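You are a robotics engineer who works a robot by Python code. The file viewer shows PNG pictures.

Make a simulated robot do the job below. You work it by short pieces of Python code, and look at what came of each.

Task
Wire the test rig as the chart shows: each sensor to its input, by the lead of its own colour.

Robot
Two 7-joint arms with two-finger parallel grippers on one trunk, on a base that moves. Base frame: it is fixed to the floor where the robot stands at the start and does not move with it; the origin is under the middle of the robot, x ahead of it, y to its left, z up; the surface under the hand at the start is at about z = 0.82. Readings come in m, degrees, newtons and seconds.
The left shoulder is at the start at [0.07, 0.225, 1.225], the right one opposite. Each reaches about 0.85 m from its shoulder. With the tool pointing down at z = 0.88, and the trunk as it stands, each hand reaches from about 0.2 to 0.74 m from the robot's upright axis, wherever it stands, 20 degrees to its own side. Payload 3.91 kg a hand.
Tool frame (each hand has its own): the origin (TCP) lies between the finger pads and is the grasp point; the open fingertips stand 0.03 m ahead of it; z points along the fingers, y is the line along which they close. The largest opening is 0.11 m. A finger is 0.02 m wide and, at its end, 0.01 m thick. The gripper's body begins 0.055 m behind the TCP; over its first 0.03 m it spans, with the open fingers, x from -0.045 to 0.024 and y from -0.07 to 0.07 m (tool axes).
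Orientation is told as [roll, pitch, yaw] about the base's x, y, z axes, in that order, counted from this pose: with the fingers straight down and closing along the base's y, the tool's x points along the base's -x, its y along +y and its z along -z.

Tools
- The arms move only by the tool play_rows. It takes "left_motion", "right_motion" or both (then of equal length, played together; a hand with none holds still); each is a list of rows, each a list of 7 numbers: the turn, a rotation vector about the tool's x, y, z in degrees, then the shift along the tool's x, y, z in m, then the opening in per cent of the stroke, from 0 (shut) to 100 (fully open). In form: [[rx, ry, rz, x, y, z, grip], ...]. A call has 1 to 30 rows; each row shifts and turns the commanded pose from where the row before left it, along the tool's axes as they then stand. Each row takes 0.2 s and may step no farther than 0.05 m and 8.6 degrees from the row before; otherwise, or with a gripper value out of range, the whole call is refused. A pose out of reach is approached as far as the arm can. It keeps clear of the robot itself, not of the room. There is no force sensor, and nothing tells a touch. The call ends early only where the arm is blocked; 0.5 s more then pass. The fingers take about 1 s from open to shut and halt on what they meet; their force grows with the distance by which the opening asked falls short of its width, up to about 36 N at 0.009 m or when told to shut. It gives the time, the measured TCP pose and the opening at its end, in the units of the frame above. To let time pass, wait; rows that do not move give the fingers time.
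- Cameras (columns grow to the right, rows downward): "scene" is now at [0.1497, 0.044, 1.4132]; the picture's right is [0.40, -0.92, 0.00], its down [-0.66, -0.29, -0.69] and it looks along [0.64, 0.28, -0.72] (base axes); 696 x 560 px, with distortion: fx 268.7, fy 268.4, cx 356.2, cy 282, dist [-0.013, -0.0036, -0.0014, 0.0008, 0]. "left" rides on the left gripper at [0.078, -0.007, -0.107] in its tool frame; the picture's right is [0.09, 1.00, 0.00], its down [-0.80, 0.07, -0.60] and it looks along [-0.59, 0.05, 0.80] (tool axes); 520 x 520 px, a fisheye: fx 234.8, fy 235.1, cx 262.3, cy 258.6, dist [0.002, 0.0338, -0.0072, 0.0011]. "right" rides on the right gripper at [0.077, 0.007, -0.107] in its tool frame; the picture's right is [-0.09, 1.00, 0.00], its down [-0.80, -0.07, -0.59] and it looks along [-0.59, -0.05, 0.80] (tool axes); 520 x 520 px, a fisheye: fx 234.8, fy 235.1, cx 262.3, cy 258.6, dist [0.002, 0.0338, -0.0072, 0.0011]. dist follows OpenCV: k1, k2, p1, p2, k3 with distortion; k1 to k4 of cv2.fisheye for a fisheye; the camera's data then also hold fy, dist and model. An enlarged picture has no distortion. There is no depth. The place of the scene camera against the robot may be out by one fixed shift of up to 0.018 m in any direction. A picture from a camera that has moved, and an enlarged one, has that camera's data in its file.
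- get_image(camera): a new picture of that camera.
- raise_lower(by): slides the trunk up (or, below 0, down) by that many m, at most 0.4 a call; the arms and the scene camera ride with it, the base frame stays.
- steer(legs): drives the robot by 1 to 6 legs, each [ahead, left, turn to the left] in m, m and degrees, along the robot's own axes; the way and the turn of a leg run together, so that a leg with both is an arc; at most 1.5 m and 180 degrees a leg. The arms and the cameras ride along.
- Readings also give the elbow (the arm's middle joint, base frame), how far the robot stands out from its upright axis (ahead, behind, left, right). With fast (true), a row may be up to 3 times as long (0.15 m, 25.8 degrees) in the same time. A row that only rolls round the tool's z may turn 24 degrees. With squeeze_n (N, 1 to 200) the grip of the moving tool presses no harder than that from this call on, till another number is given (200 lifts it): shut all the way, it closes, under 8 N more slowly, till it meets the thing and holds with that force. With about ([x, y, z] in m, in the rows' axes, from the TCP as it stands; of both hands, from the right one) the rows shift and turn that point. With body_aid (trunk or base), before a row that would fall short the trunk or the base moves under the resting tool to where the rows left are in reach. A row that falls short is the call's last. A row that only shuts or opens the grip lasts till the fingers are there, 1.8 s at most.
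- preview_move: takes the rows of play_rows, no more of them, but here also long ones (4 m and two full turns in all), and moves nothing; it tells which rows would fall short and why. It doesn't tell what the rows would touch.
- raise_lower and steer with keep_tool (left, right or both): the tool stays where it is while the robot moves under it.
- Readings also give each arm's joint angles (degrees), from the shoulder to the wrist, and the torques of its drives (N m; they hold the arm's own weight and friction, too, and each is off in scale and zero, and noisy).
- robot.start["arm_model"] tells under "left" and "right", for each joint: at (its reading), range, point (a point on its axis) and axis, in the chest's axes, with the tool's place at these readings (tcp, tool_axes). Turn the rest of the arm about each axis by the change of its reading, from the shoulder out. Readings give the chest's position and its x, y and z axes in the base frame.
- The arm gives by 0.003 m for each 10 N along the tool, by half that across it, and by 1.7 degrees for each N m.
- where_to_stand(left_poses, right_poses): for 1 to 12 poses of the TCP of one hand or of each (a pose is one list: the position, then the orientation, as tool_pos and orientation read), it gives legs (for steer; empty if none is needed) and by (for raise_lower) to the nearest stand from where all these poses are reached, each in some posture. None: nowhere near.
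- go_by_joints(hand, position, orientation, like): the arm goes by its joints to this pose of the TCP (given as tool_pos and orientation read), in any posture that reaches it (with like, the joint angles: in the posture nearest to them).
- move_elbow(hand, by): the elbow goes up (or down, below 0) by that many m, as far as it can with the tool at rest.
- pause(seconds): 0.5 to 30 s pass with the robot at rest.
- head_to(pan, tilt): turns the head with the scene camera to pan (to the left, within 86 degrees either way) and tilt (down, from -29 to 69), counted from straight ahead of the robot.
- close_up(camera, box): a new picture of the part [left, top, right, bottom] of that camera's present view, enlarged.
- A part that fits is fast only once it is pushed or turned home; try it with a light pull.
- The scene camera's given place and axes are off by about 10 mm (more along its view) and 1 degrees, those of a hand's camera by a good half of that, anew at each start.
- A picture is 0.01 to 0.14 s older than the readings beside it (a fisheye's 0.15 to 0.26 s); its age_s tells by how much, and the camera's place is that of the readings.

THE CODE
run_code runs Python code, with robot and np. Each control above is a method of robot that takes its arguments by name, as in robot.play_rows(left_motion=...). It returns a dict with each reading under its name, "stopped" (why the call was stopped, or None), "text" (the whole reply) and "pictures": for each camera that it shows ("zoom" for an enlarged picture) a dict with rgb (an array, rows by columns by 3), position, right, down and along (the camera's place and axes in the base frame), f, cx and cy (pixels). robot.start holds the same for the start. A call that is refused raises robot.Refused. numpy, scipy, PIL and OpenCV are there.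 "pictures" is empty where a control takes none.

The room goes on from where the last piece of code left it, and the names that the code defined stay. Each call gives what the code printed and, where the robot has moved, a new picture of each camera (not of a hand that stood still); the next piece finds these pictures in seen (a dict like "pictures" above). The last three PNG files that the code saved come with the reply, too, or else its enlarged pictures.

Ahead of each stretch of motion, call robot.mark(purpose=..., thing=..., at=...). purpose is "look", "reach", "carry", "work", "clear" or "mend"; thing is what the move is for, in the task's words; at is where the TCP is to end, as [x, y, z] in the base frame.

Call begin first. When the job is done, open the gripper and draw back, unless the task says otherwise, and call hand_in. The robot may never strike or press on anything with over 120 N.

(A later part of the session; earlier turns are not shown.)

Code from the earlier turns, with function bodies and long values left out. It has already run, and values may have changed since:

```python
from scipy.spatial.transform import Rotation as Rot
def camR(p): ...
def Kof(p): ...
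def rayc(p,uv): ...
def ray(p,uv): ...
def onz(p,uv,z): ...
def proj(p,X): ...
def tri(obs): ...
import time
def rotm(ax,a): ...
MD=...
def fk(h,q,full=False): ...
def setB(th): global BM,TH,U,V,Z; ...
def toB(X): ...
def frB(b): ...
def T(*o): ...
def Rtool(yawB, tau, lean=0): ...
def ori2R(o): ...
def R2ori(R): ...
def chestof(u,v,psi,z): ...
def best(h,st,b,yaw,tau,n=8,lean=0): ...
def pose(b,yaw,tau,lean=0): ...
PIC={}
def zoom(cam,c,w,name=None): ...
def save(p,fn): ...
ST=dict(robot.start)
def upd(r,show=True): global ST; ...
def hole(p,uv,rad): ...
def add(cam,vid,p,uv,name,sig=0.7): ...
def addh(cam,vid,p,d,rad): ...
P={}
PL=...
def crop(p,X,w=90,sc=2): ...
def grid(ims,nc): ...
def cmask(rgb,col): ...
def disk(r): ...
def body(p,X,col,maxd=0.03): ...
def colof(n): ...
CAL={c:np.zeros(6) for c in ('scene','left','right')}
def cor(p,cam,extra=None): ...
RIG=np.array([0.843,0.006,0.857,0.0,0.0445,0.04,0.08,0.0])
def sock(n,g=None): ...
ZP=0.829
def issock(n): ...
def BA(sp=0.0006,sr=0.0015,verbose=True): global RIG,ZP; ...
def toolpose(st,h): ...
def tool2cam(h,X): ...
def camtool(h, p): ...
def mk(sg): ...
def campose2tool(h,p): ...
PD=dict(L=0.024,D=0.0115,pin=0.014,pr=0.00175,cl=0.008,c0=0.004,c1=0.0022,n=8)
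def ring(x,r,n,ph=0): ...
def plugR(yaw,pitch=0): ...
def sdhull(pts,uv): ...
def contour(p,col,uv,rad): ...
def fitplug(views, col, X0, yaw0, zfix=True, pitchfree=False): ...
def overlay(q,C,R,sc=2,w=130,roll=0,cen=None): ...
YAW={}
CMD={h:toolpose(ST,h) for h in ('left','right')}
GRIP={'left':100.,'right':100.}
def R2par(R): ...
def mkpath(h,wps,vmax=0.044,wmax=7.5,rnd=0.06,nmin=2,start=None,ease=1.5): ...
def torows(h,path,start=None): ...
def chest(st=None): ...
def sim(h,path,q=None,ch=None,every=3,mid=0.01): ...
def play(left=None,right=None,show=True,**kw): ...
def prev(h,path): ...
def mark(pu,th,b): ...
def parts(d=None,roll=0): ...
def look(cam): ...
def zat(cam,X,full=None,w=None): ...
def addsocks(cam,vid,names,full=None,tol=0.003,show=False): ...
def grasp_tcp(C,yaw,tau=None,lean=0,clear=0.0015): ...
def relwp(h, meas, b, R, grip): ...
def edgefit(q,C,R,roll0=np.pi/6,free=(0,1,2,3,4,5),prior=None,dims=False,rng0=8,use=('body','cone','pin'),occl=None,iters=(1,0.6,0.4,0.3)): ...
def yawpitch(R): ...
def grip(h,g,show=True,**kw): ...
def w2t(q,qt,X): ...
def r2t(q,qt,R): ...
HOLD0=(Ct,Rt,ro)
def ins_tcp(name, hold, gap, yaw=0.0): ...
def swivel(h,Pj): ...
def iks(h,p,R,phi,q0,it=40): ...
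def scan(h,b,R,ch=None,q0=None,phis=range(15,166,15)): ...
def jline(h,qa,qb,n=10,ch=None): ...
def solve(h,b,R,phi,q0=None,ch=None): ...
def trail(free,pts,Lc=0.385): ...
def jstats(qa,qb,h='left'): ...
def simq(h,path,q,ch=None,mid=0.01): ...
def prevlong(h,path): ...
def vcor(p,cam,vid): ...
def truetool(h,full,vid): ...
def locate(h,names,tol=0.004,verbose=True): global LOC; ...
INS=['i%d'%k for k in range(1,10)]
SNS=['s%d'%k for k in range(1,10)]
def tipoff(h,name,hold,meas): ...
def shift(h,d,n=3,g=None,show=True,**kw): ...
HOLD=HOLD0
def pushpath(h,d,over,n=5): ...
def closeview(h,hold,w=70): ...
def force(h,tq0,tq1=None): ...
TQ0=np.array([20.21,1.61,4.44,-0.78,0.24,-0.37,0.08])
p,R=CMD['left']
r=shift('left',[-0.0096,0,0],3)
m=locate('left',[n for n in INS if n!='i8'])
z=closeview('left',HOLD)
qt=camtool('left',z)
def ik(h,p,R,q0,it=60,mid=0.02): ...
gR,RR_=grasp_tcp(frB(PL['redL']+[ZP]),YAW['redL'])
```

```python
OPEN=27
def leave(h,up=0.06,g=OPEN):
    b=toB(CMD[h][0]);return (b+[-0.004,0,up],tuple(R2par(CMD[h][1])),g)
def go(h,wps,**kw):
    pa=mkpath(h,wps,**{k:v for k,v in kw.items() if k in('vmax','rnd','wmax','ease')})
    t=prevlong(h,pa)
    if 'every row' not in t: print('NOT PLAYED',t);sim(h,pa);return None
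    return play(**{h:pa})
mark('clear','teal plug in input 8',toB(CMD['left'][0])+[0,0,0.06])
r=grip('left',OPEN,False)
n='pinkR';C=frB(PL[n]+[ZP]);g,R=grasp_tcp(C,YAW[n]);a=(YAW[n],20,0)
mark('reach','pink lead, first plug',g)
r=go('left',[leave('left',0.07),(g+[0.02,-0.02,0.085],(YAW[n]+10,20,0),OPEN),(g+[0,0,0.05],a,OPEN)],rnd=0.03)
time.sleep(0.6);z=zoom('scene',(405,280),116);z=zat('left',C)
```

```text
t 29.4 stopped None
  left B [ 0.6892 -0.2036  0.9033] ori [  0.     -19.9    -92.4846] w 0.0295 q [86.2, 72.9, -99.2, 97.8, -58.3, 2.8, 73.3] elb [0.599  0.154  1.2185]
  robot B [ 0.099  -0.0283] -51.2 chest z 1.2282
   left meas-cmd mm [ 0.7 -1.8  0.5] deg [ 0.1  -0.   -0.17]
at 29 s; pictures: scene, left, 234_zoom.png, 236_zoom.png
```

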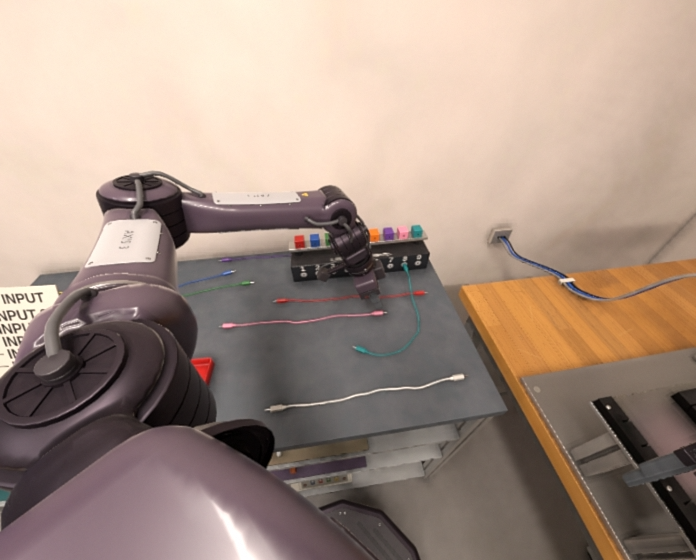

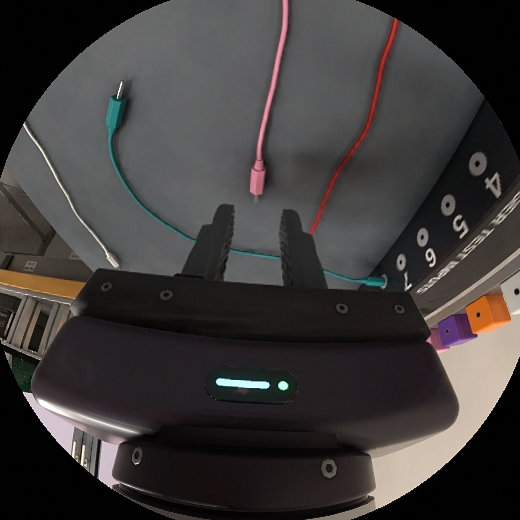

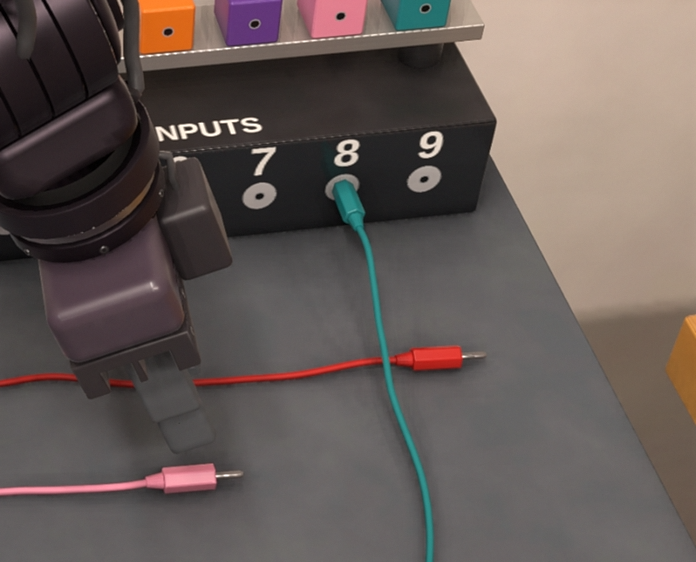

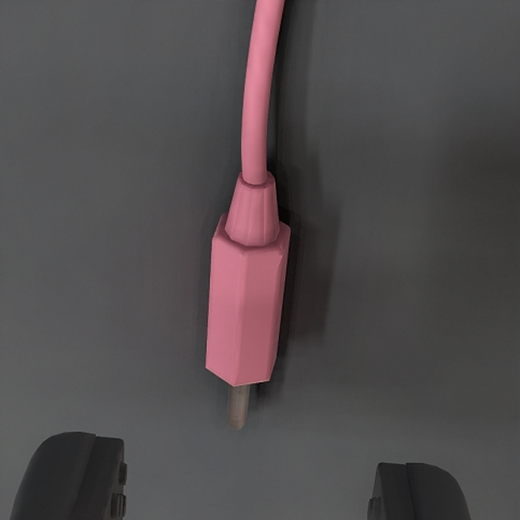

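```python
USED=['i8']
def free(L): return [n for n in L if n not in USED]
m=locate('left',free(INS)+SNS);print('true',toB(m[0]),'read',toB(ST['left_tool_pos']),'cam',toB(campose2tool('left',LOC['full'])[0]),'cmd',toB(CMD['left'][0]))
z=zat('left',C);q=cor(z,'left',CAL['left']+LOC['x']);PIC['pinkcal']=q
X,y,_,e=fitplug([q],'pink',C,-92)
for ro0 in (17,43):
    C1,R1,ro,inf=edgefit(q,X,plugR(np.radians(y)),np.radians(ro0),prior=[.003,.003,.0001,.3,.003,.1],dims=True,rng0=6)
    print(toB(C1),yawpitch(R1),np.degrees(ro),inf['med'],inf['n'],inf['npin'],{a:round(float(b)*1000,2) for a,b in inf['d'].items()})
    sv=dict(PD);PD.update(inf['d']);save(overlay(q,C1,R1,3,150,ro),f'a{ro0}.png');PD.update(sv)
```

```text
locate ['i5', 'i6', 'i7'] res [0.2 0.2 0. ] corr [ 0.2  0.2 -0.   0.9 -0.7 -1.4]
true [ 0.6897 -0.203   0.9026] read [ 0.6892 -0.2036  0.9033] cam [ 0.6888 -0.2046  0.9025] cmd [ 0.6885 -0.2018  0.9028]
[ 0.687  -0.2168  0.8257] (np.float64(-92.43471731602666), np.float64(0.0057514815062326115)) -8.547351100188932 0.2325468357383817 184 33 {'L': 24.39, 'D': 9.93, 'pin': 13.66, 'pr': 1.66, 'cl': 8.08, 'c0': 4.06, 'c1': 2.6, 'n': 6000.0}
[ 0.687  -0.217   0.8257] (np.float64(-92.41326286241916), np.float64(0.0014205751208114649)) 39.47951411651724 0.15212247235631482 193 32 {'L': 23.52, 'D': 10.49, 'pin': 13.9, 'pr': 1.65, 'cl': 8.71, 'c0': 4.17, 'c1': 2.6, 'n': 6000.0}
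at 29 s; pictures: a17.png, a43.png
```

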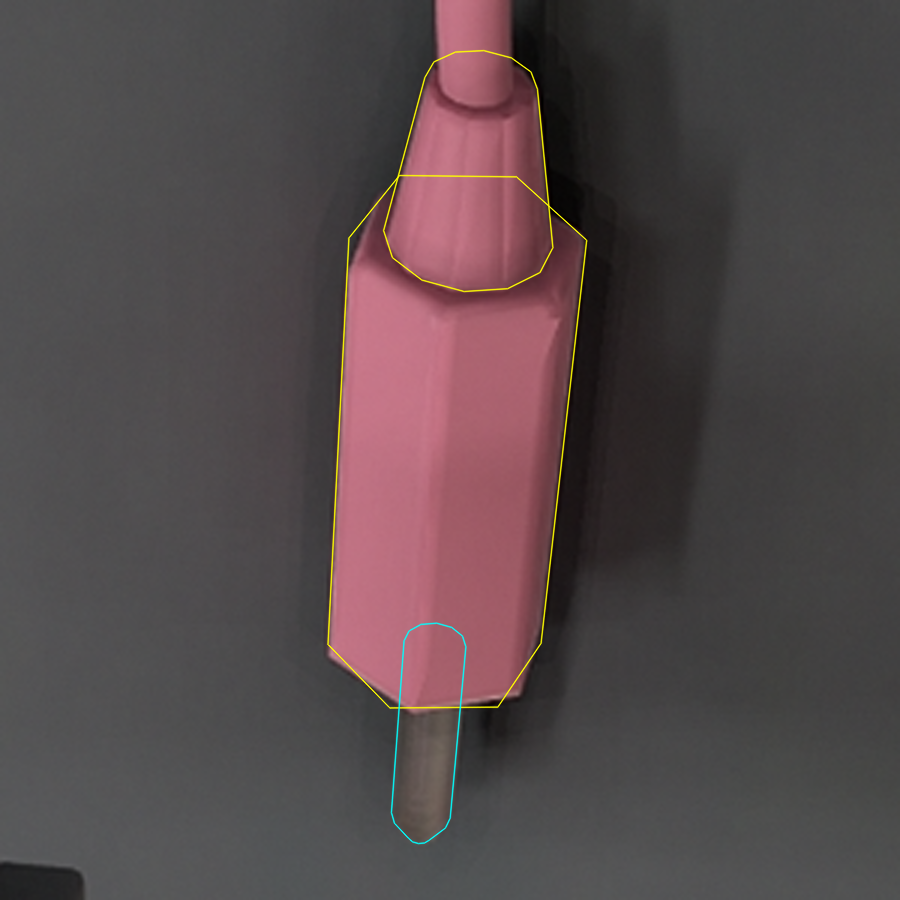

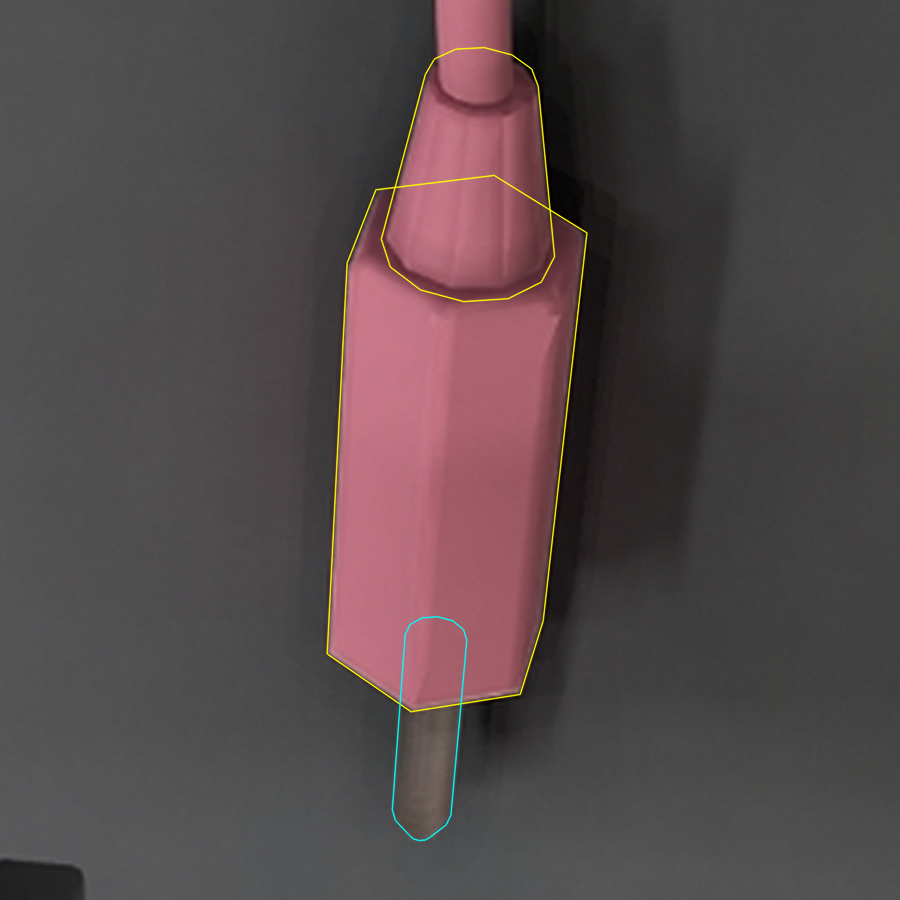

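```python
PD.update(L=0.0235,D=0.01045,pin=0.0139,pr=0.00166,cl=0.0086,c0=0.00415,c1=0.0026);TIPL=PD['L']/2+PD['pin']
def bestfit(q,C,R,prior,rolls=(0,15,30,45),rng0=6,**kw):
    out=[]
    for r0 in rolls:
        try: o=edgefit(q,C,R,np.radians(r0),prior=prior,rng0=rng0,**kw)
        except Exception as e: continue
        out.append((o[3]['med']+8/max(o[3]['n'],1)*3,o))
    return min(out,key=lambda x:x[0])[1]
for k,v,col in (('l2_tealR','l2','teal'),('l3_tealR','l3','teal'),('l4_tealR','l4','teal')):
    qq=vcor(PIC[k],'left',v);X,y,_,e=fitplug([qq],col,np.r_[P['tealR'][:2],ZP],-90)
    for pz in (.0001,.004):
        C1,R1,ro,inf=bestfit(qq,X,plugR(np.radians(y)),[.004,.003,pz,.3,.003,.1]);print(k,pz,toB(C1),np.round(yawpitch(R1),1),round(np.degrees(ro)),round(inf['med'],2))
qt=camtool('left',PIC['l6_hold'])
for pz in (.0001,.004):
    C1,R1,ro,inf=bestfit(qt,HOLD0[0],HOLD0[1],[.004,.003,pz,.3,.003,.1]);print('l6',C1,C1+R1[:,0]*TIPL,round(np.degrees(ro)),round(inf['med'],2))
def tipoff(h,name,hold,meas):
    pm,Rm=meas;tip=pm+Rm@(hold[0]+hold[1][:,0]*TIPL);d=toB(tip-sock(name))
    print(name,'tip-socket mm',(d*1000).round(2),'axis yaw,pitch',np.round(yawpitch(Rm@hold[1]),2),'meas-cmd',(toB(pm-CMD[h][0])*1000).round(1));return d
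def measure(h,col,C,yaw,fn='a.png',pitch=0.01):
    m=locate(h,free(INS)+SNS);q0=cor(LOC['full'],h,CAL[h]+LOC['x'])
    z=zat(h,C,LOC['full']);q=cor(z,h,CAL[h]+LOC['x'])
    X,y,_,e=fitplug([q],col,np.r_[C[:2],ZP],yaw)
    C1,R1,ro,inf=bestfit(q,X,plugR(np.radians(y)),[.003,.003,.0001,.3,pitch,.1])
    C2,R2,ro2,inf2=edgefit(q,C1,R1,ro,prior=[.004,.003,.005,.3,.08,.1],rng0=4)
    print('plug',toB(C1),np.round(yawpitch(R1),1),'roll',round(np.degrees(ro)),'med',round(inf['med'],2),inf['n'],inf['npin'],'| free z',toB(C2),np.round(yawpitch(R2),1),round(inf2['med'],2))
    print('tool z true/read/cam/cmd',np.round([m[0][2],ST[h+'_tool_pos'][2],campose2tool(h,LOC['full'])[0][2],CMD[h][0][2]],4))
    save(overlay(q,C1,R1,2,200,ro),fn)
    return m,C1,R1,ro,q
def descend(h,m,C1,R1,tau=None,lean=0,clear=0.0012,close=True):
    g,R=grasp_tcp(C1,yawpitch(R1)[0],tau,lean,clear);w=relwp(h,m,g,R,GRIP[h])
    p0=toB(CMD[h][0]);mid=np.r_[w[0][:2],w[0][2]+0.02]
    pa=mkpath(h,[(mid,w[1],w[2]),w],vmax=0.02,rnd=0.01)
    if close: pa+=[(pa[-1][0],pa[-1][1],w[2]),(pa[-1][0],pa[-1][1],0.)]
    return play(**{h:pa})
m,C1,R1,ro,q=measure('left','pink',C,-92)
r=descend('left',m,C1,R1)
time.sleep(0.6);m,C2,R2,ro,q=measure('left','pink',C1,-92,'b.png')
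HOLD=(m[1].T@(C2-m[0]),m[1].T@R2,ro);print('hold',HOLD[0],HOLD[1][:,0])
```

```text
l2_tealR 0.0001 [ 0.7994 -0.1541  0.8256] [-92.4  -0.1] -21 0.2
l2_tealR 0.004 [ 0.7994 -0.1553  0.8239] [-92.4   0.1] 41 0.15
l3_tealR 0.0001 [ 0.7994 -0.1549  0.8245] [-92.2  -0.3] 39 0.21
l3_tealR 0.004 [ 0.7994 -0.1556  0.8239] [-92.2   0. ] -20 0.21
l4_tealR 0.0001 [ 0.7995 -0.1556  0.8241] [-92.2   0.1] 37 0.51
l4_tealR 0.004 [ 0.7996 -0.1563  0.8235] [-92.2   0.2] 40 0.49
l6 [-0.0041 -0.0002  0.0308] [-0.0282 -0.0007  0.0396] 30 0.56
l6 [-0.0062  0.      0.0351] [-0.0306 -0.0004  0.0433] -21 0.48
locate ['i5', 'i6', 'i7'] res [0.2 0.2 0. ] corr [ 0.2  0.2 -0.   0.9 -0.7 -1.4]
plug [ 0.687  -0.217   0.8257] [-92.4   0.1] roll -20 med 0.17 194 33 | free z [ 0.687  -0.2166  0.8262] [-92.4  -0.1] 0.16
tool z true/read/cam/cmd [0.9026 0.9033 0.9025 0.9028]
t 31.5 stopped None
  left B [ 0.6881 -0.2033  0.8522] ori [ -0.1    -19.9    -92.3846] w 0.0107 q [83.2, 70.5, -104.6, 94.7, -50.1, 2.1, 72.1] elb [0.6042 0.1407 1.2089]
  robot B [ 0.099  -0.0283] -51.2 chest z 1.224
   left meas-cmd mm [ 1.8 -0.7 -0.5] deg [0.21 0.12 0.01]
locate ['i5', 'i6'] res [0.1 0.1] corr [-0.1  0.2  0.1  0.7  0.6 -1.2]
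plug [ 0.6878 -0.2172  0.8257] [-92.4   0.6] roll -19 med 0.23 211 25 | free z [ 0.6878 -0.217   0.8259] [-92.4   0.4] 0.23
tool z true/read/cam/cmd [0.8525 0.8522 0.8514 0.8527]
hold [-0.004  -0.0001  0.03  ] [-0.9439 -0.0011  0.3302]
at 32 s; pictures: scene, left, a.png, b.png
```

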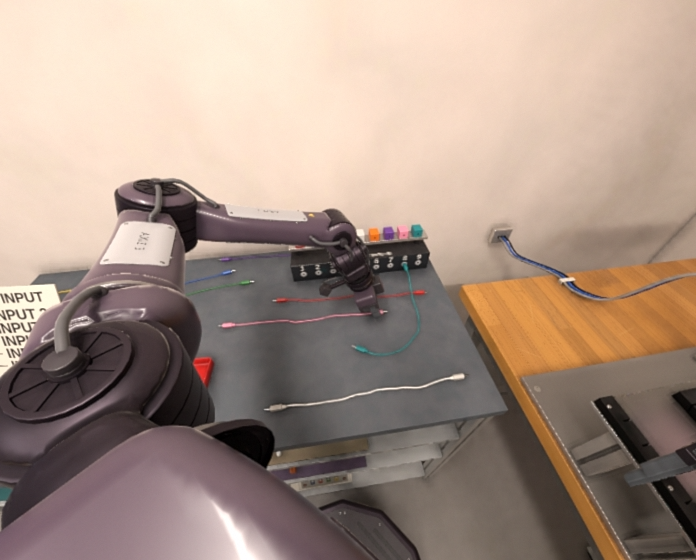

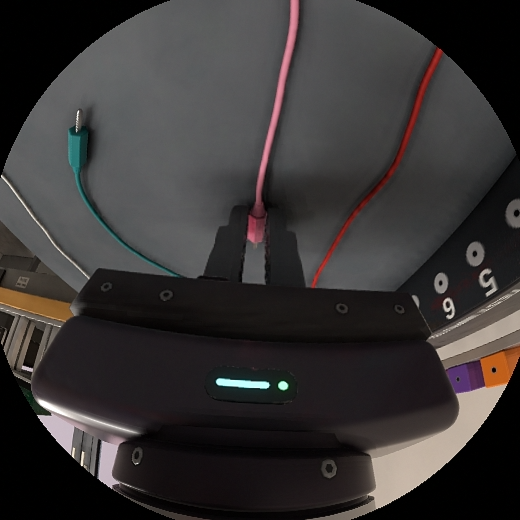

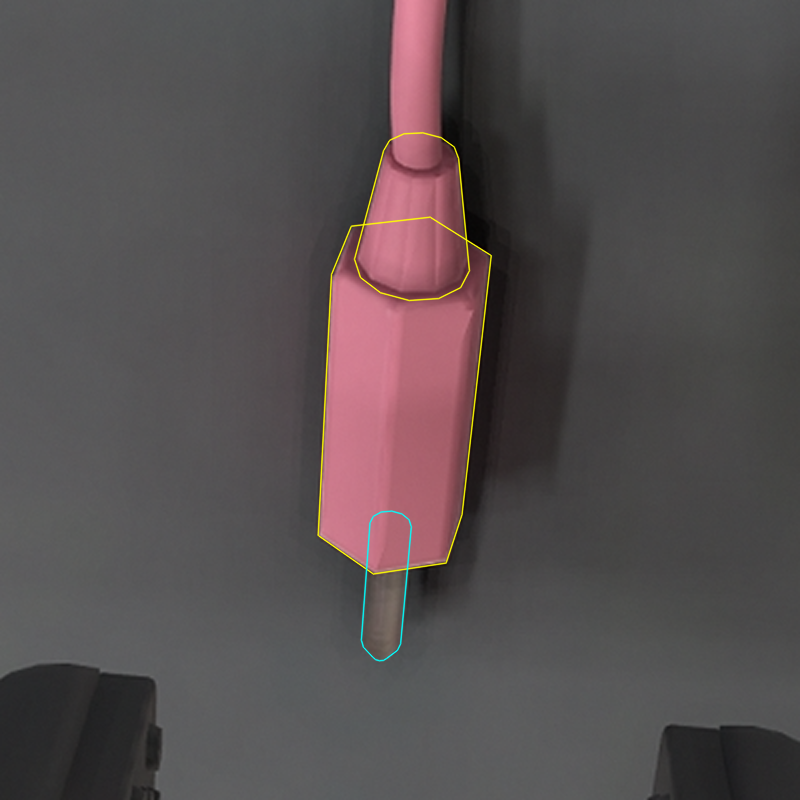

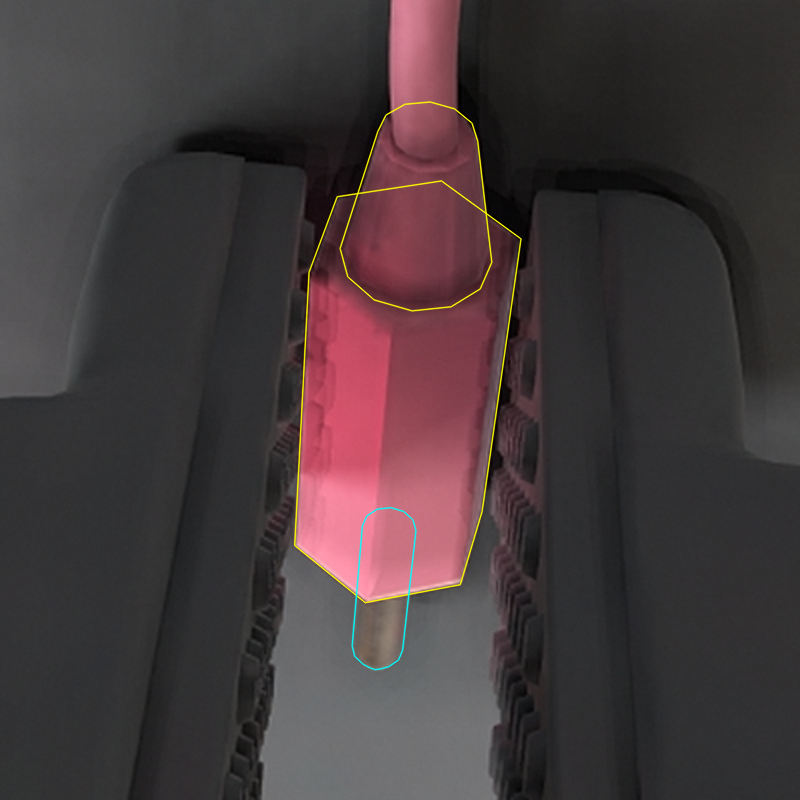

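```python
def ins_tcp(name,hold,gap,yaw=0.0):
    Ct,Rt=hold[:2];ax=Rt[:,0]
    tau=np.degrees(np.arctan2(ax[2],-ax[0]));dy=np.degrees(np.arcsin(ax[1]))
    R=Rtool(np.degrees(RIG[3])+yaw-dy,tau);a=plugR(RIG[3])[:,0]
    return toB(sock(name)-a*gap-R@(Ct+ax*TIPL)),R
def measure(h,col,C,yaw,fn='a.png',pitch=1e-4,zc=None):
    m=locate(h,free(INS)+free(SNS))
    z=zat(h,C,LOC['full']);q=cor(z,h,CAL[h]+LOC['x'])
    X,y,_,e=fitplug([q],col,np.r_[C[:2],ZP if zc is None else zc],yaw)
    C1,R1,ro,inf=bestfit(q,X,plugR(np.radians(y)),[.003,.003,1e-6,.3,pitch,.1])
    C2,R2,ro2,inf2=edgefit(q,C1,R1,ro,prior=[.004,.003,.005,.3,.08,.1],rng0=4)
    print('plug',toB(C1),np.round(yawpitch(R1),1),'roll',round(np.degrees(ro)),'med',round(inf['med'],2),inf['n'],inf['npin'],'| free z',toB(C2),np.round(yawpitch(R2),1),round(inf2['med'],2))
    print('tool z true/read/cam/cmd',np.round([m[0][2],ST[h+'_tool_pos'][2],campose2tool(h,LOC['full'])[0][2],CMD[h][0][2]],4))
    save(overlay(q,C1,R1,2,200,ro),fn)
    return m,C1,R1,ro,q
def inhand(h,col,C,yaw,fn='b.png',**kw):
    time.sleep(0.6);m,C2,R2,ro,q=measure(h,col,C,yaw,fn,**kw)
    H=(m[1].T@(C2-m[0]),m[1].T@R2,ro);print('hold',H[0],H[1][:,0],'tip',H[0]+H[1][:,0]*TIPL);return H
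HOLD=inhand('left','pink',C1,-92)
def atsock(h,name,fn='a.png'):
    global HOLD,TQ0
    time.sleep(0.6);m=locate(h,free(INS)+free(SNS));z=closeview(h,HOLD);qt=camtool(h,z)
    Ct,Rt,ro,inf=edgefit(qt,HOLD[0],HOLD[1],HOLD[2],prior=[.002,.001,1e-6,.1,1e-4,.03],rng0=4)
    print('in-hand tip change mm',((Ct+Rt[:,0]*TIPL-HOLD[0]-HOLD[1][:,0]*TIPL)*1000).round(2),round(inf['med'],2),inf['npin'])
    im=overlay(qt,HOLD[0],HOLD[1],2,220,HOLD[2],cen=HOLD[0]+HOLD[1][:,0]*0.008);save(im,fn)
    TQ0=np.array(ST[h+'_joint torques']);return tipoff(h,name,HOLD,m)
b,R=ins_tcp('i6',HOLD,0.007);a=tuple(R2par(R));c=toB(CMD['left'][0])
mark('carry','pink lead, plug to input 6',b)
r=go('left',[(c+[0,0,0.04],(-92,20,0),0),([0.62,-0.24,0.96],(-55,20,0),0),(b+[-0.05,0,0.012],a,0),(b,a,0)],rnd=[0.02,0.06,0.03])
d=atsock('left','i6')
```

```text
locate ['i5', 'i6'] res [0.1 0.1] corr [-0.1  0.2  0.1  0.7  0.6 -1.2]
plug [ 0.6878 -0.2173  0.8257] [-92.4   0. ] roll -19 med 0.25 209 23 | free z [ 0.6878 -0.2169  0.8259] [-92.4   0.5] 0.22
tool z true/read/cam/cmd [0.8525 0.8522 0.8514 0.8527]
hold [-0.0041 -0.0001  0.03  ] [-0.9404 -0.0011  0.34  ] tip [-0.0282 -0.0001  0.0387]
t 35.4 stopped None
  left B [ 0.803  -0.2424  0.8767] ori [  0.2    -19.7     -0.0846] w 0.0107 q [84.0, 46.9, -98.5, 64.8, -69.4, -16.9, 158.6] elb [0.6111 0.0175 1.1998]
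  robot B [ 0.099  -0.0283] -51.2 chest z 1.2259
   left meas-cmd mm [ 1.4 -0.3  0.1] deg [ 0.19  0.18 -0.19]
locate ['i1', 'i2', 'i3', 'i4', 'i5', 'i6', 'i7', 'i9'] res [0.1 0.1 0.2 0.2 0.1 0.2 0.4 0.1] corr [-0.   0.4 -1.1  0.9  0.3  0.1]
in-hand tip change mm [ 0.03 -0.16 -0.01] 0.34 21
i6 tip-socket mm [-5.76  0.25  1.29] axis yaw,pitch [ 0.18 -0.07] meas-cmd [1.3 0.2 1.3]
at 35 s; pictures: scene, left, b.png, a.png
```

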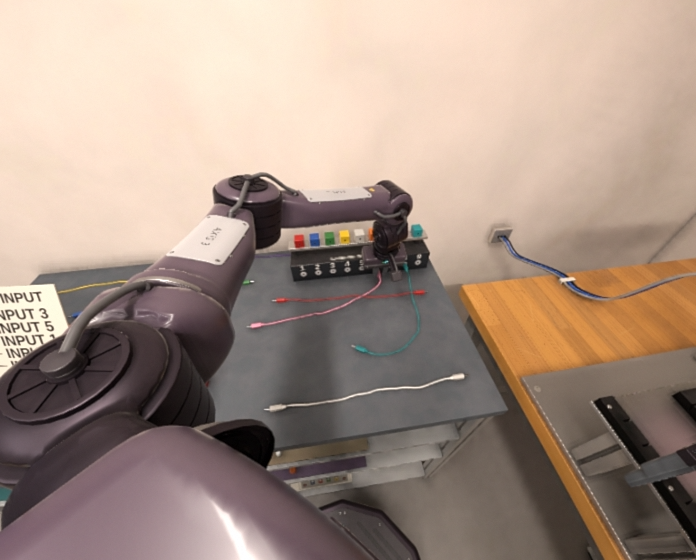

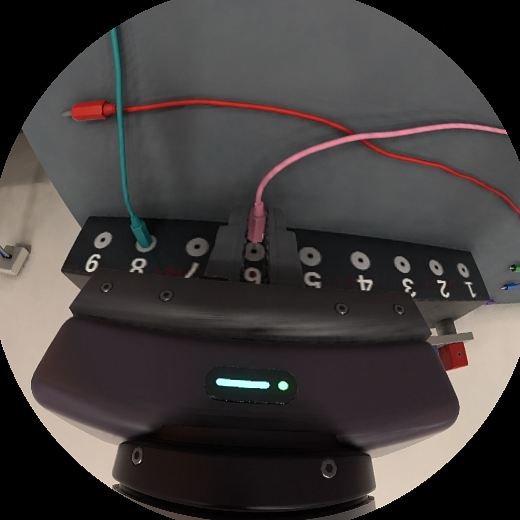

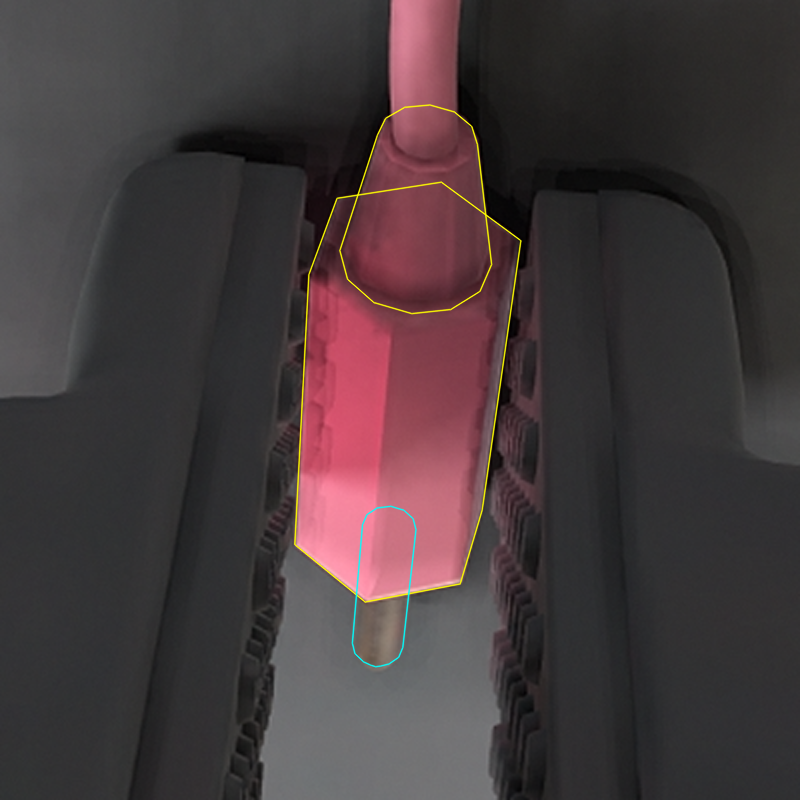

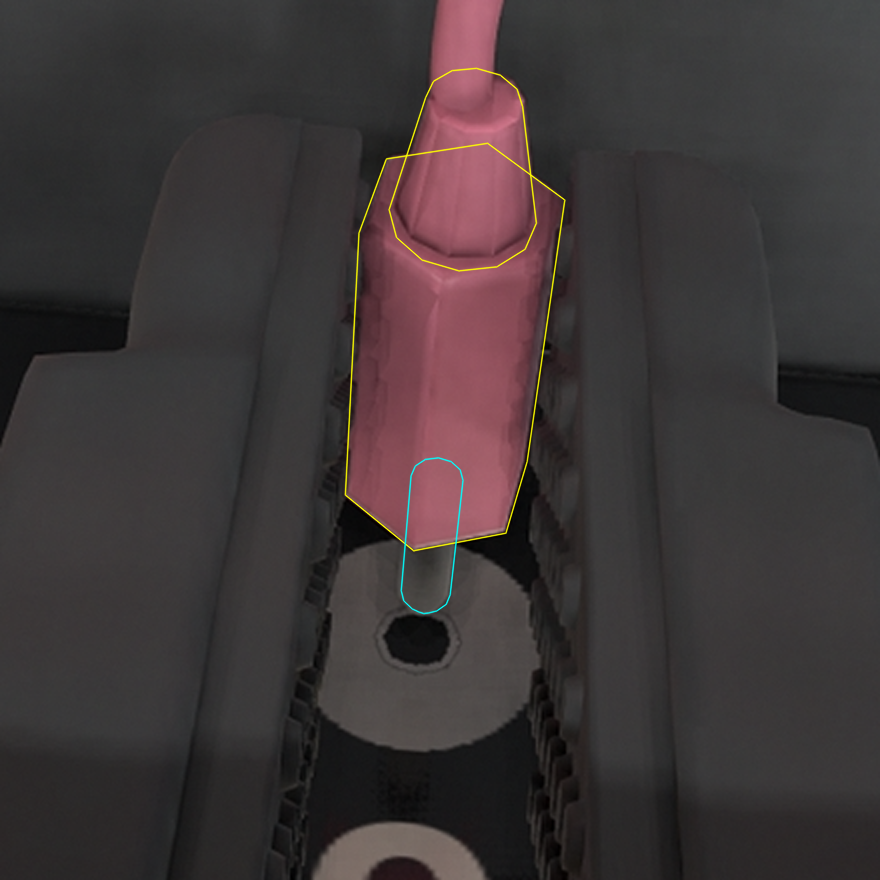

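```python
def depth(h,name,fn=None):
    time.sleep(0.5);m=locate(h,[n for n in free(INS)+free(SNS) if n!=name],verbose=False);d=tipoff(h,name,HOLD,m);F=force(h,TQ0);print('   F',F,'n',len(LOC['ob']))
    if fn:
        z=closeview(h,HOLD);qt=camtool(h,z);save(overlay(qt,HOLD[0],HOLD[1],2,220,HOLD[2],cen=HOLD[0]+HOLD[1][:,0]*0.008),fn)
    return d,F,m
def plugin(h,name,d,what,over=0.0085):
    global NEUT
    p,R=CMD[h];a=plugR(RIG[3])[:,0];lat=frB([0,-d[1],-d[2]]);gap=-d[0]
    NEUT=p+lat+a*(gap+0.0139)
    mark('work',what,toB(NEUT))
    r=play(**{h:[(p+lat+a*s,R,0.) for s in (gap*0.3,gap*0.7,gap+0.002,gap+0.005)]},show=False)
    d1,F,m=depth(h,name,'a.png')
    if r['stopped'] or d1[0]<0.0018 or F[0]>9.5: print('DID NOT ENTER FREELY');return False
    p1=CMD[h][0]
    r=play(**{h:[(p1+(NEUT+a*over-p1)*s,R,0.) for s in (0.3,0.6,0.85,1)]},show=False)
    d2,F,m=depth(h,name,'b.png')
    return d2,F
def pull(h,name,back=0.002):
    p,R=CMD[h];a=plugR(RIG[3])[:,0]
    r=play(**{h:[(p+(NEUT-a*back-p)*s,R,0.) for s in (0.45,0.85,1)]},show=False)
    return depth(h,name,'c.png')
o=plugin('left','i6',d,'pink plug into input 6')
if o and o[0][0]>0.0133 and o[1][0]>14: pull('left','i6')
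```

```text
i6 tip-socket mm [ 2.   -0.53 -0.53] axis yaw,pitch [ 0.14 -0.22] meas-cmd [-1.7 -0.4  0.9]
   F [ 2.5 -1.6 -0.8] n 7
i6 tip-socket mm [14.44 -0.05 -0.54] axis yaw,pitch [ 0.06 -1.2 ] meas-cmd [-6.2 -0.   1.6]
   F [15.9 -4.8 -2.2] n 7
i6 tip-socket mm [14.42 -0.01 -0.35] axis yaw,pitch [0.16 0.09] meas-cmd [3.7 0.1 0.9]
   F [-2.7  0.5 -0.2] n 7
at 38 s; pictures: scene, left, a.png, b.png, c.png
```

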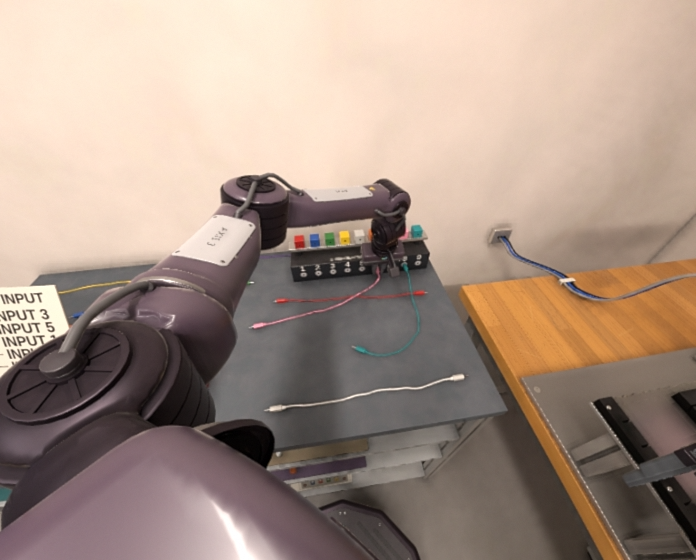

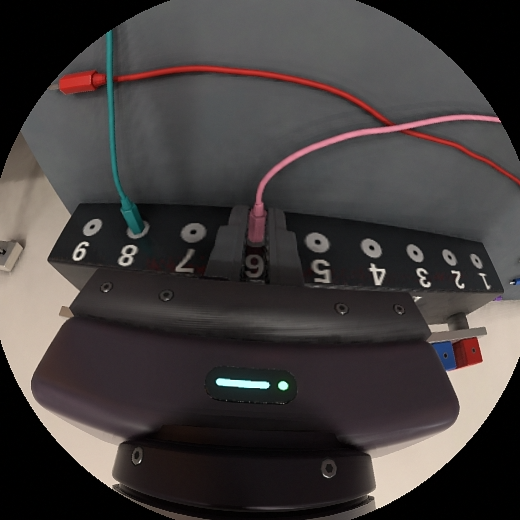

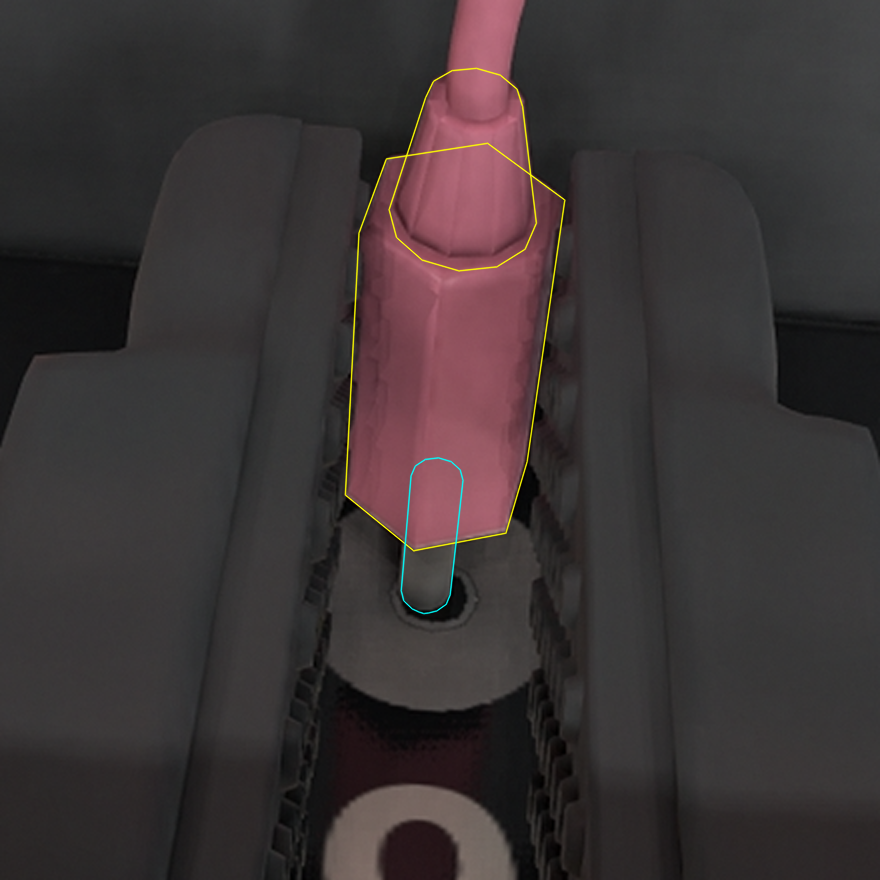

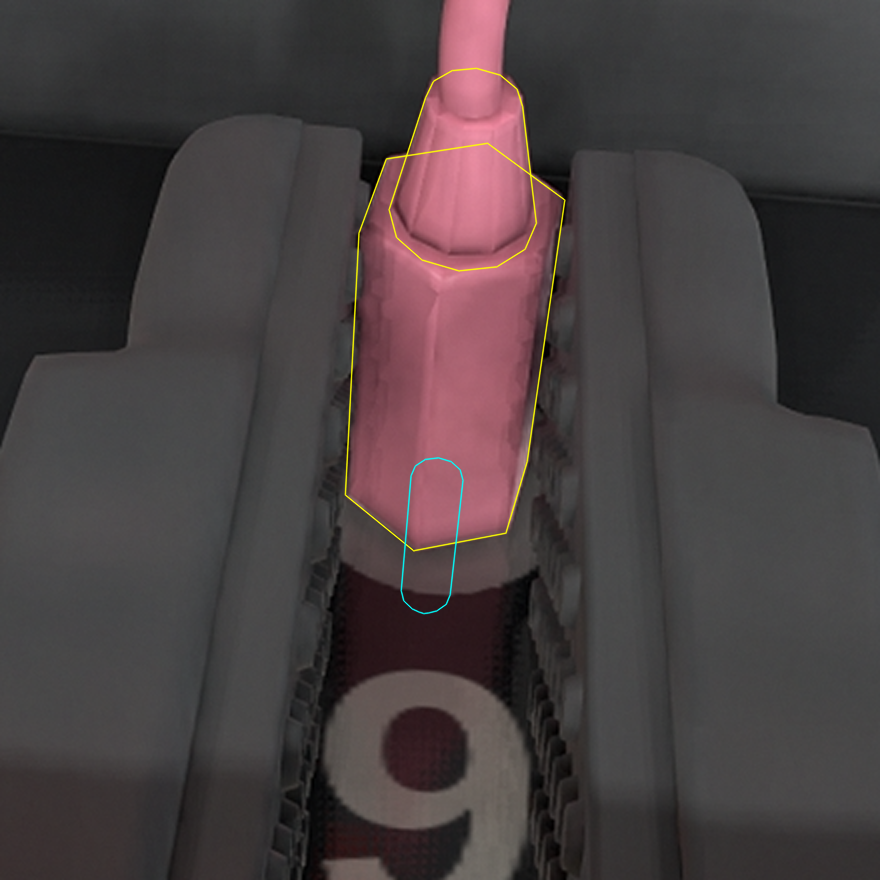

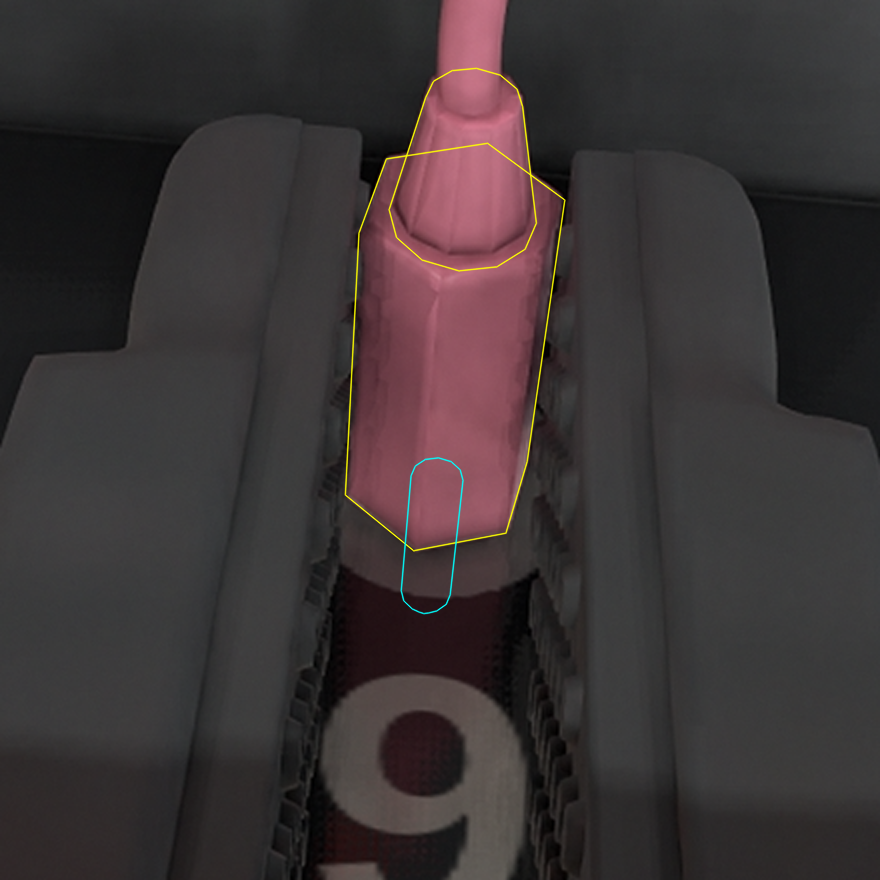

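```python
USED.append('i6')
c_,Rc=chest();DZ=0.075;ch=(c_+[0,0,DZ],Rc);qn=np.array(ST['left_joint angles']);print(qn)
cur=toB(CMD['left'][0])+[0,0,DZ]
scan('left',cur,CMD['left'][1],ch=ch,q0=qn,phis=range(70,200,12))
def ikfrom(h,b,R,q0,ch=None,mid=0.01):
    c_,Rc=ch or chest();q,e,Pj=ik(h,Rc.T@(frB(b)-c_),Rc.T@R,q0,it=60,mid=mid);return q,e,toB(c_+Rc@Pj[3])
for dz in (0.05,0.10):
    qb,e,el=ikfrom('left',gR+[0,0,dz],RR_,[8,20,32,84,-20,-103,116],ch);print(qb.round(),e,el)
    jline('left',qn,qb,ch=ch)
```

```text
[  84.1   45.2 -100.    59.5  -67.5  -14.9  155.4]
  phi 70 [ 80.  45. -93.  58. -69. -18. 152.] marg 15.0 j 5 elb [0.61 0.01 1.26] 
  phi 82 [ 71.  45. -75.  56. -72. -28. 146.] marg 12.0 j 5 elb [0.6  0.02 1.24] 
  phi 94 [ 64.  43. -59.  55. -75. -39. 140.] marg 9.0 j 5 elb [0.6  0.02 1.21] 
  phi 106 [ 57.  41. -43.  54. -76. -49. 134.] marg 8.0 j 5 elb [0.59 0.02 1.19] 
  phi 118 [ 51.  37. -29.  54. -76. -59. 127.] marg 8.0 j 5 elb [0.58 0.01 1.16] 
  phi 130 [ 46.  33. -16.  55. -74. -68. 119.] marg 10.0 j 5 elb [0.56 0.01 1.14] 
  phi 142 [ 42.  29.  -5.  58. -68. -77. 108.] marg 16.0 j 5 elb [0.55 0.   1.12] 
  phi 154 [ 36.  24.   4.  63. -54. -84.  90.] marg 30.0 j 5 elb [ 0.52 -0.    1.09] 
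  phi 166 [ 30.  18.   5.  71.  -4. -88.  44.] marg 27.0 j 6 elb [ 0.49 -0.01  1.07] 
  phi 178 [ 36.  12.  -0.  64.  51. -85.  -6.] marg 30.0 j 6 elb [ 0.48 -0.05  1.08] 
  phi 190 [ 41.   7.   5.  58.  67. -77. -26.] marg 17.0 j 5 elb [ 0.48 -0.08  1.09] 
[   6.   22.   32.   86.  -16. -107.  116.] 2.1780811776000838e-16 [0.4372 0.1012 1.0314]
   0.0 [ 0.82 -0.24  0.95] z axis [ 0.34  0.   -0.94] yaw [ 0. 20.  0.] elb [0.61 0.01 1.28]
   0.1 [ 0.79 -0.31  0.95] z axis [ 0.39 -0.14 -0.91] yaw [-5. 24. -7.] elb [0.61 0.   1.25]
   0.2 [ 0.77 -0.36  0.96] z axis [ 0.43 -0.27 -0.86] yaw [ -6.  27. -14.] elb [ 0.6  -0.    1.22]
   0.3 [ 0.76 -0.39  0.98] z axis [ 0.48 -0.34 -0.81] yaw [ -4.  30. -21.] elb [ 0.59 -0.    1.19]
   0.4 [ 0.77 -0.4   0.99] z axis [ 0.53 -0.35 -0.77] yaw [  2.  31. -26.] elb [ 0.57 -0.    1.16]
   0.5 [ 0.78 -0.38  1.  ] z axis [ 0.58 -0.3  -0.76] yaw [ 12.  30. -29.] elb [0.56 0.01 1.13]
   0.6 [ 0.8  -0.33  0.99] z axis [ 0.59 -0.2  -0.78] yaw [ 25.  27. -29.] elb [0.54 0.02 1.11]
   0.7 [ 0.82 -0.26  0.98] z axis [ 0.56 -0.05 -0.83] yaw [ 40.  23. -26.] elb [0.52 0.03 1.08]
   0.8 [ 0.83 -0.17  0.95] z axis [ 0.45  0.11 -0.89] yaw [ 56.  20. -19.] elb [0.49 0.05 1.06]
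   0.9 [ 0.81 -0.07  0.92] z axis [ 0.26  0.25 -0.93] yaw [ 71.  19. -10.] elb [0.47 0.08 1.04]
   1.0 [0.77 0.04 0.9 ] z axis [ 0.03  0.34 -0.94] yaw [86. 20. -0.] elb [0.44 0.1  1.03]
[   7.   23.   33.   91.  -13. -114.  111.] 5.199429949847883e-16 [0.4456 0.0981 1.0349]
   0.0 [ 0.82 -0.24  0.95] z axis [ 0.34  0.   -0.94] yaw [ 0. 20.  0.] elb [0.61 0.01 1.28]
   0.1 [ 0.79 -0.31  0.96] z axis [ 0.4  -0.15 -0.9 ] yaw [-6. 25. -7.] elb [0.61 0.   1.25]
   0.2 [ 0.77 -0.36  0.97] z axis [ 0.46 -0.28 -0.85] yaw [ -8.  29. -14.] elb [ 0.6  -0.    1.22]
   0.3 [ 0.77 -0.39  0.99] z axis [ 0.51 -0.35 -0.78] yaw [ -6.  33. -21.] elb [ 0.59 -0.    1.19]
   0.4 [ 0.77 -0.4   1.01] z axis [ 0.58 -0.36 -0.74] yaw [  0.  35. -26.] elb [0.58 0.   1.16]
   0.5 [ 0.79 -0.38  1.03] z axis [ 0.63 -0.3  -0.72] yaw [ 10.  34. -29.] elb [0.56 0.01 1.14]
   0.6 [ 0.81 -0.33  1.03] z axis [ 0.65 -0.18 -0.74] yaw [ 24.  31. -30.] elb [0.54 0.02 1.11]
   0.7 [ 0.83 -0.26  1.02] z axis [ 0.6  -0.02 -0.8 ] yaw [ 39.  27. -26.] elb [0.52 0.03 1.09]
   0.8 [ 0.83 -0.16  1.  ] z axis [ 0.48  0.14 -0.87] yaw [ 55.  23. -20.] elb [0.5  0.05 1.07]
   0.9 [ 0.81 -0.06  0.97] z axis [ 0.28  0.28 -0.92] yaw [ 71.  21. -11.] elb [0.47 0.07 1.05]
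   1.0 [0.77 0.04 0.95] z axis [ 0.03  0.34 -0.94] yaw [86. 20. -0.] elb [0.45 0.1  1.03]
at 38 s; pictures: none, as the robot has not moved
```

```python
def sync(h):
    # commanded pose after a base/trunk/elbow move: best estimate from reading and camera pose
    p,R=toolpose(ST,h);p2,R2=campose2tool(h,look(h));CMD[h]=((p+p2)/2,Rot.from_matrix([R,R2]).mean().as_matrix())
mark('clear','pink plug in input 6',toB(CMD['left'][0])+[0,0,0.075])
r=grip('left',OPEN,False)
r=upd(robot.raise_lower(by=0.075))
mark('reach','red lead, first plug',gR)
r=upd(robot.move_elbow(hand='left',by=-0.19));print(r['text'][:200])
sync('left');sync('right')
a=(YAW['redL'],20,0)
pa=mkpath('left',[([0.77,-0.12,0.95],(35,20,0),OPEN),(gR+[0,-0.01,0.08],(80,20,0),OPEN),(gR+[0,0,0.05],a,OPEN)],rnd=[0.06,0.02]);sim('left',pa);print(prevlong('left',pa))
```

```text
t 40.6 stopped None
  left B [ 0.8202 -0.2424  0.9489] ori [  0.2    -20.       0.0154] w 0.0295 q [84.6, 45.2, -100.7, 59.8, -67.4, -14.5, 155.9] elb [0.6141 0.0114 1.274 ]
  robot B [ 0.099  -0.0283] -51.2 chest z 1.3004
t 43.5 stopped None
  left B [ 0.8196 -0.2414  0.9491] ori [  0.2    -19.6      0.0154] w 0.0295 q [35.4, 22.5, 6.1, 65.1, -52.1, -85.9, 87.2] elb [ 0.5154 -0.0032  1.0879]
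  robot B [ 0.099  -0.0283] -51.2 chest z 1.301
t: 43.5
left_tool_pos: [0.8516, 0.0696, 0.9491]
left_orientation: [0.2, -19.6, 21.1]
left_grip_width: 0.0295
left_joint angles: [35.4, 22.5, 6.1, 65.1, -52.1, -85.9, 87.2]
left_joint torques: [15.48, 
2 [ 0.8   -0.194  0.95 ] [ 28.  20.  14.  75. -51. -94.  95.] elb [0.49 0.01 1.06] 0.0
5 [ 0.776 -0.119  0.948] [  18.   16.   23.   87.  -45. -104.  103.] elb [0.45 0.03 1.04] 0.0
8 [ 0.772 -0.046  0.941] [  12.   18.   29.   91.  -34. -108.  109.] elb [0.44 0.06 1.03] 0.0
11 [0.773 0.025 0.93 ] [   8.   21.   34.   89.  -23. -110.  114.] elb [0.44 0.09 1.03] 0.0
13 [0.773 0.039 0.903] [   6.   22.   33.   85.  -19. -107.  117.] elb [0.44 0.1  1.03] 0.0
every row is in reach
at 43 s; pictures: scene, right, left
```

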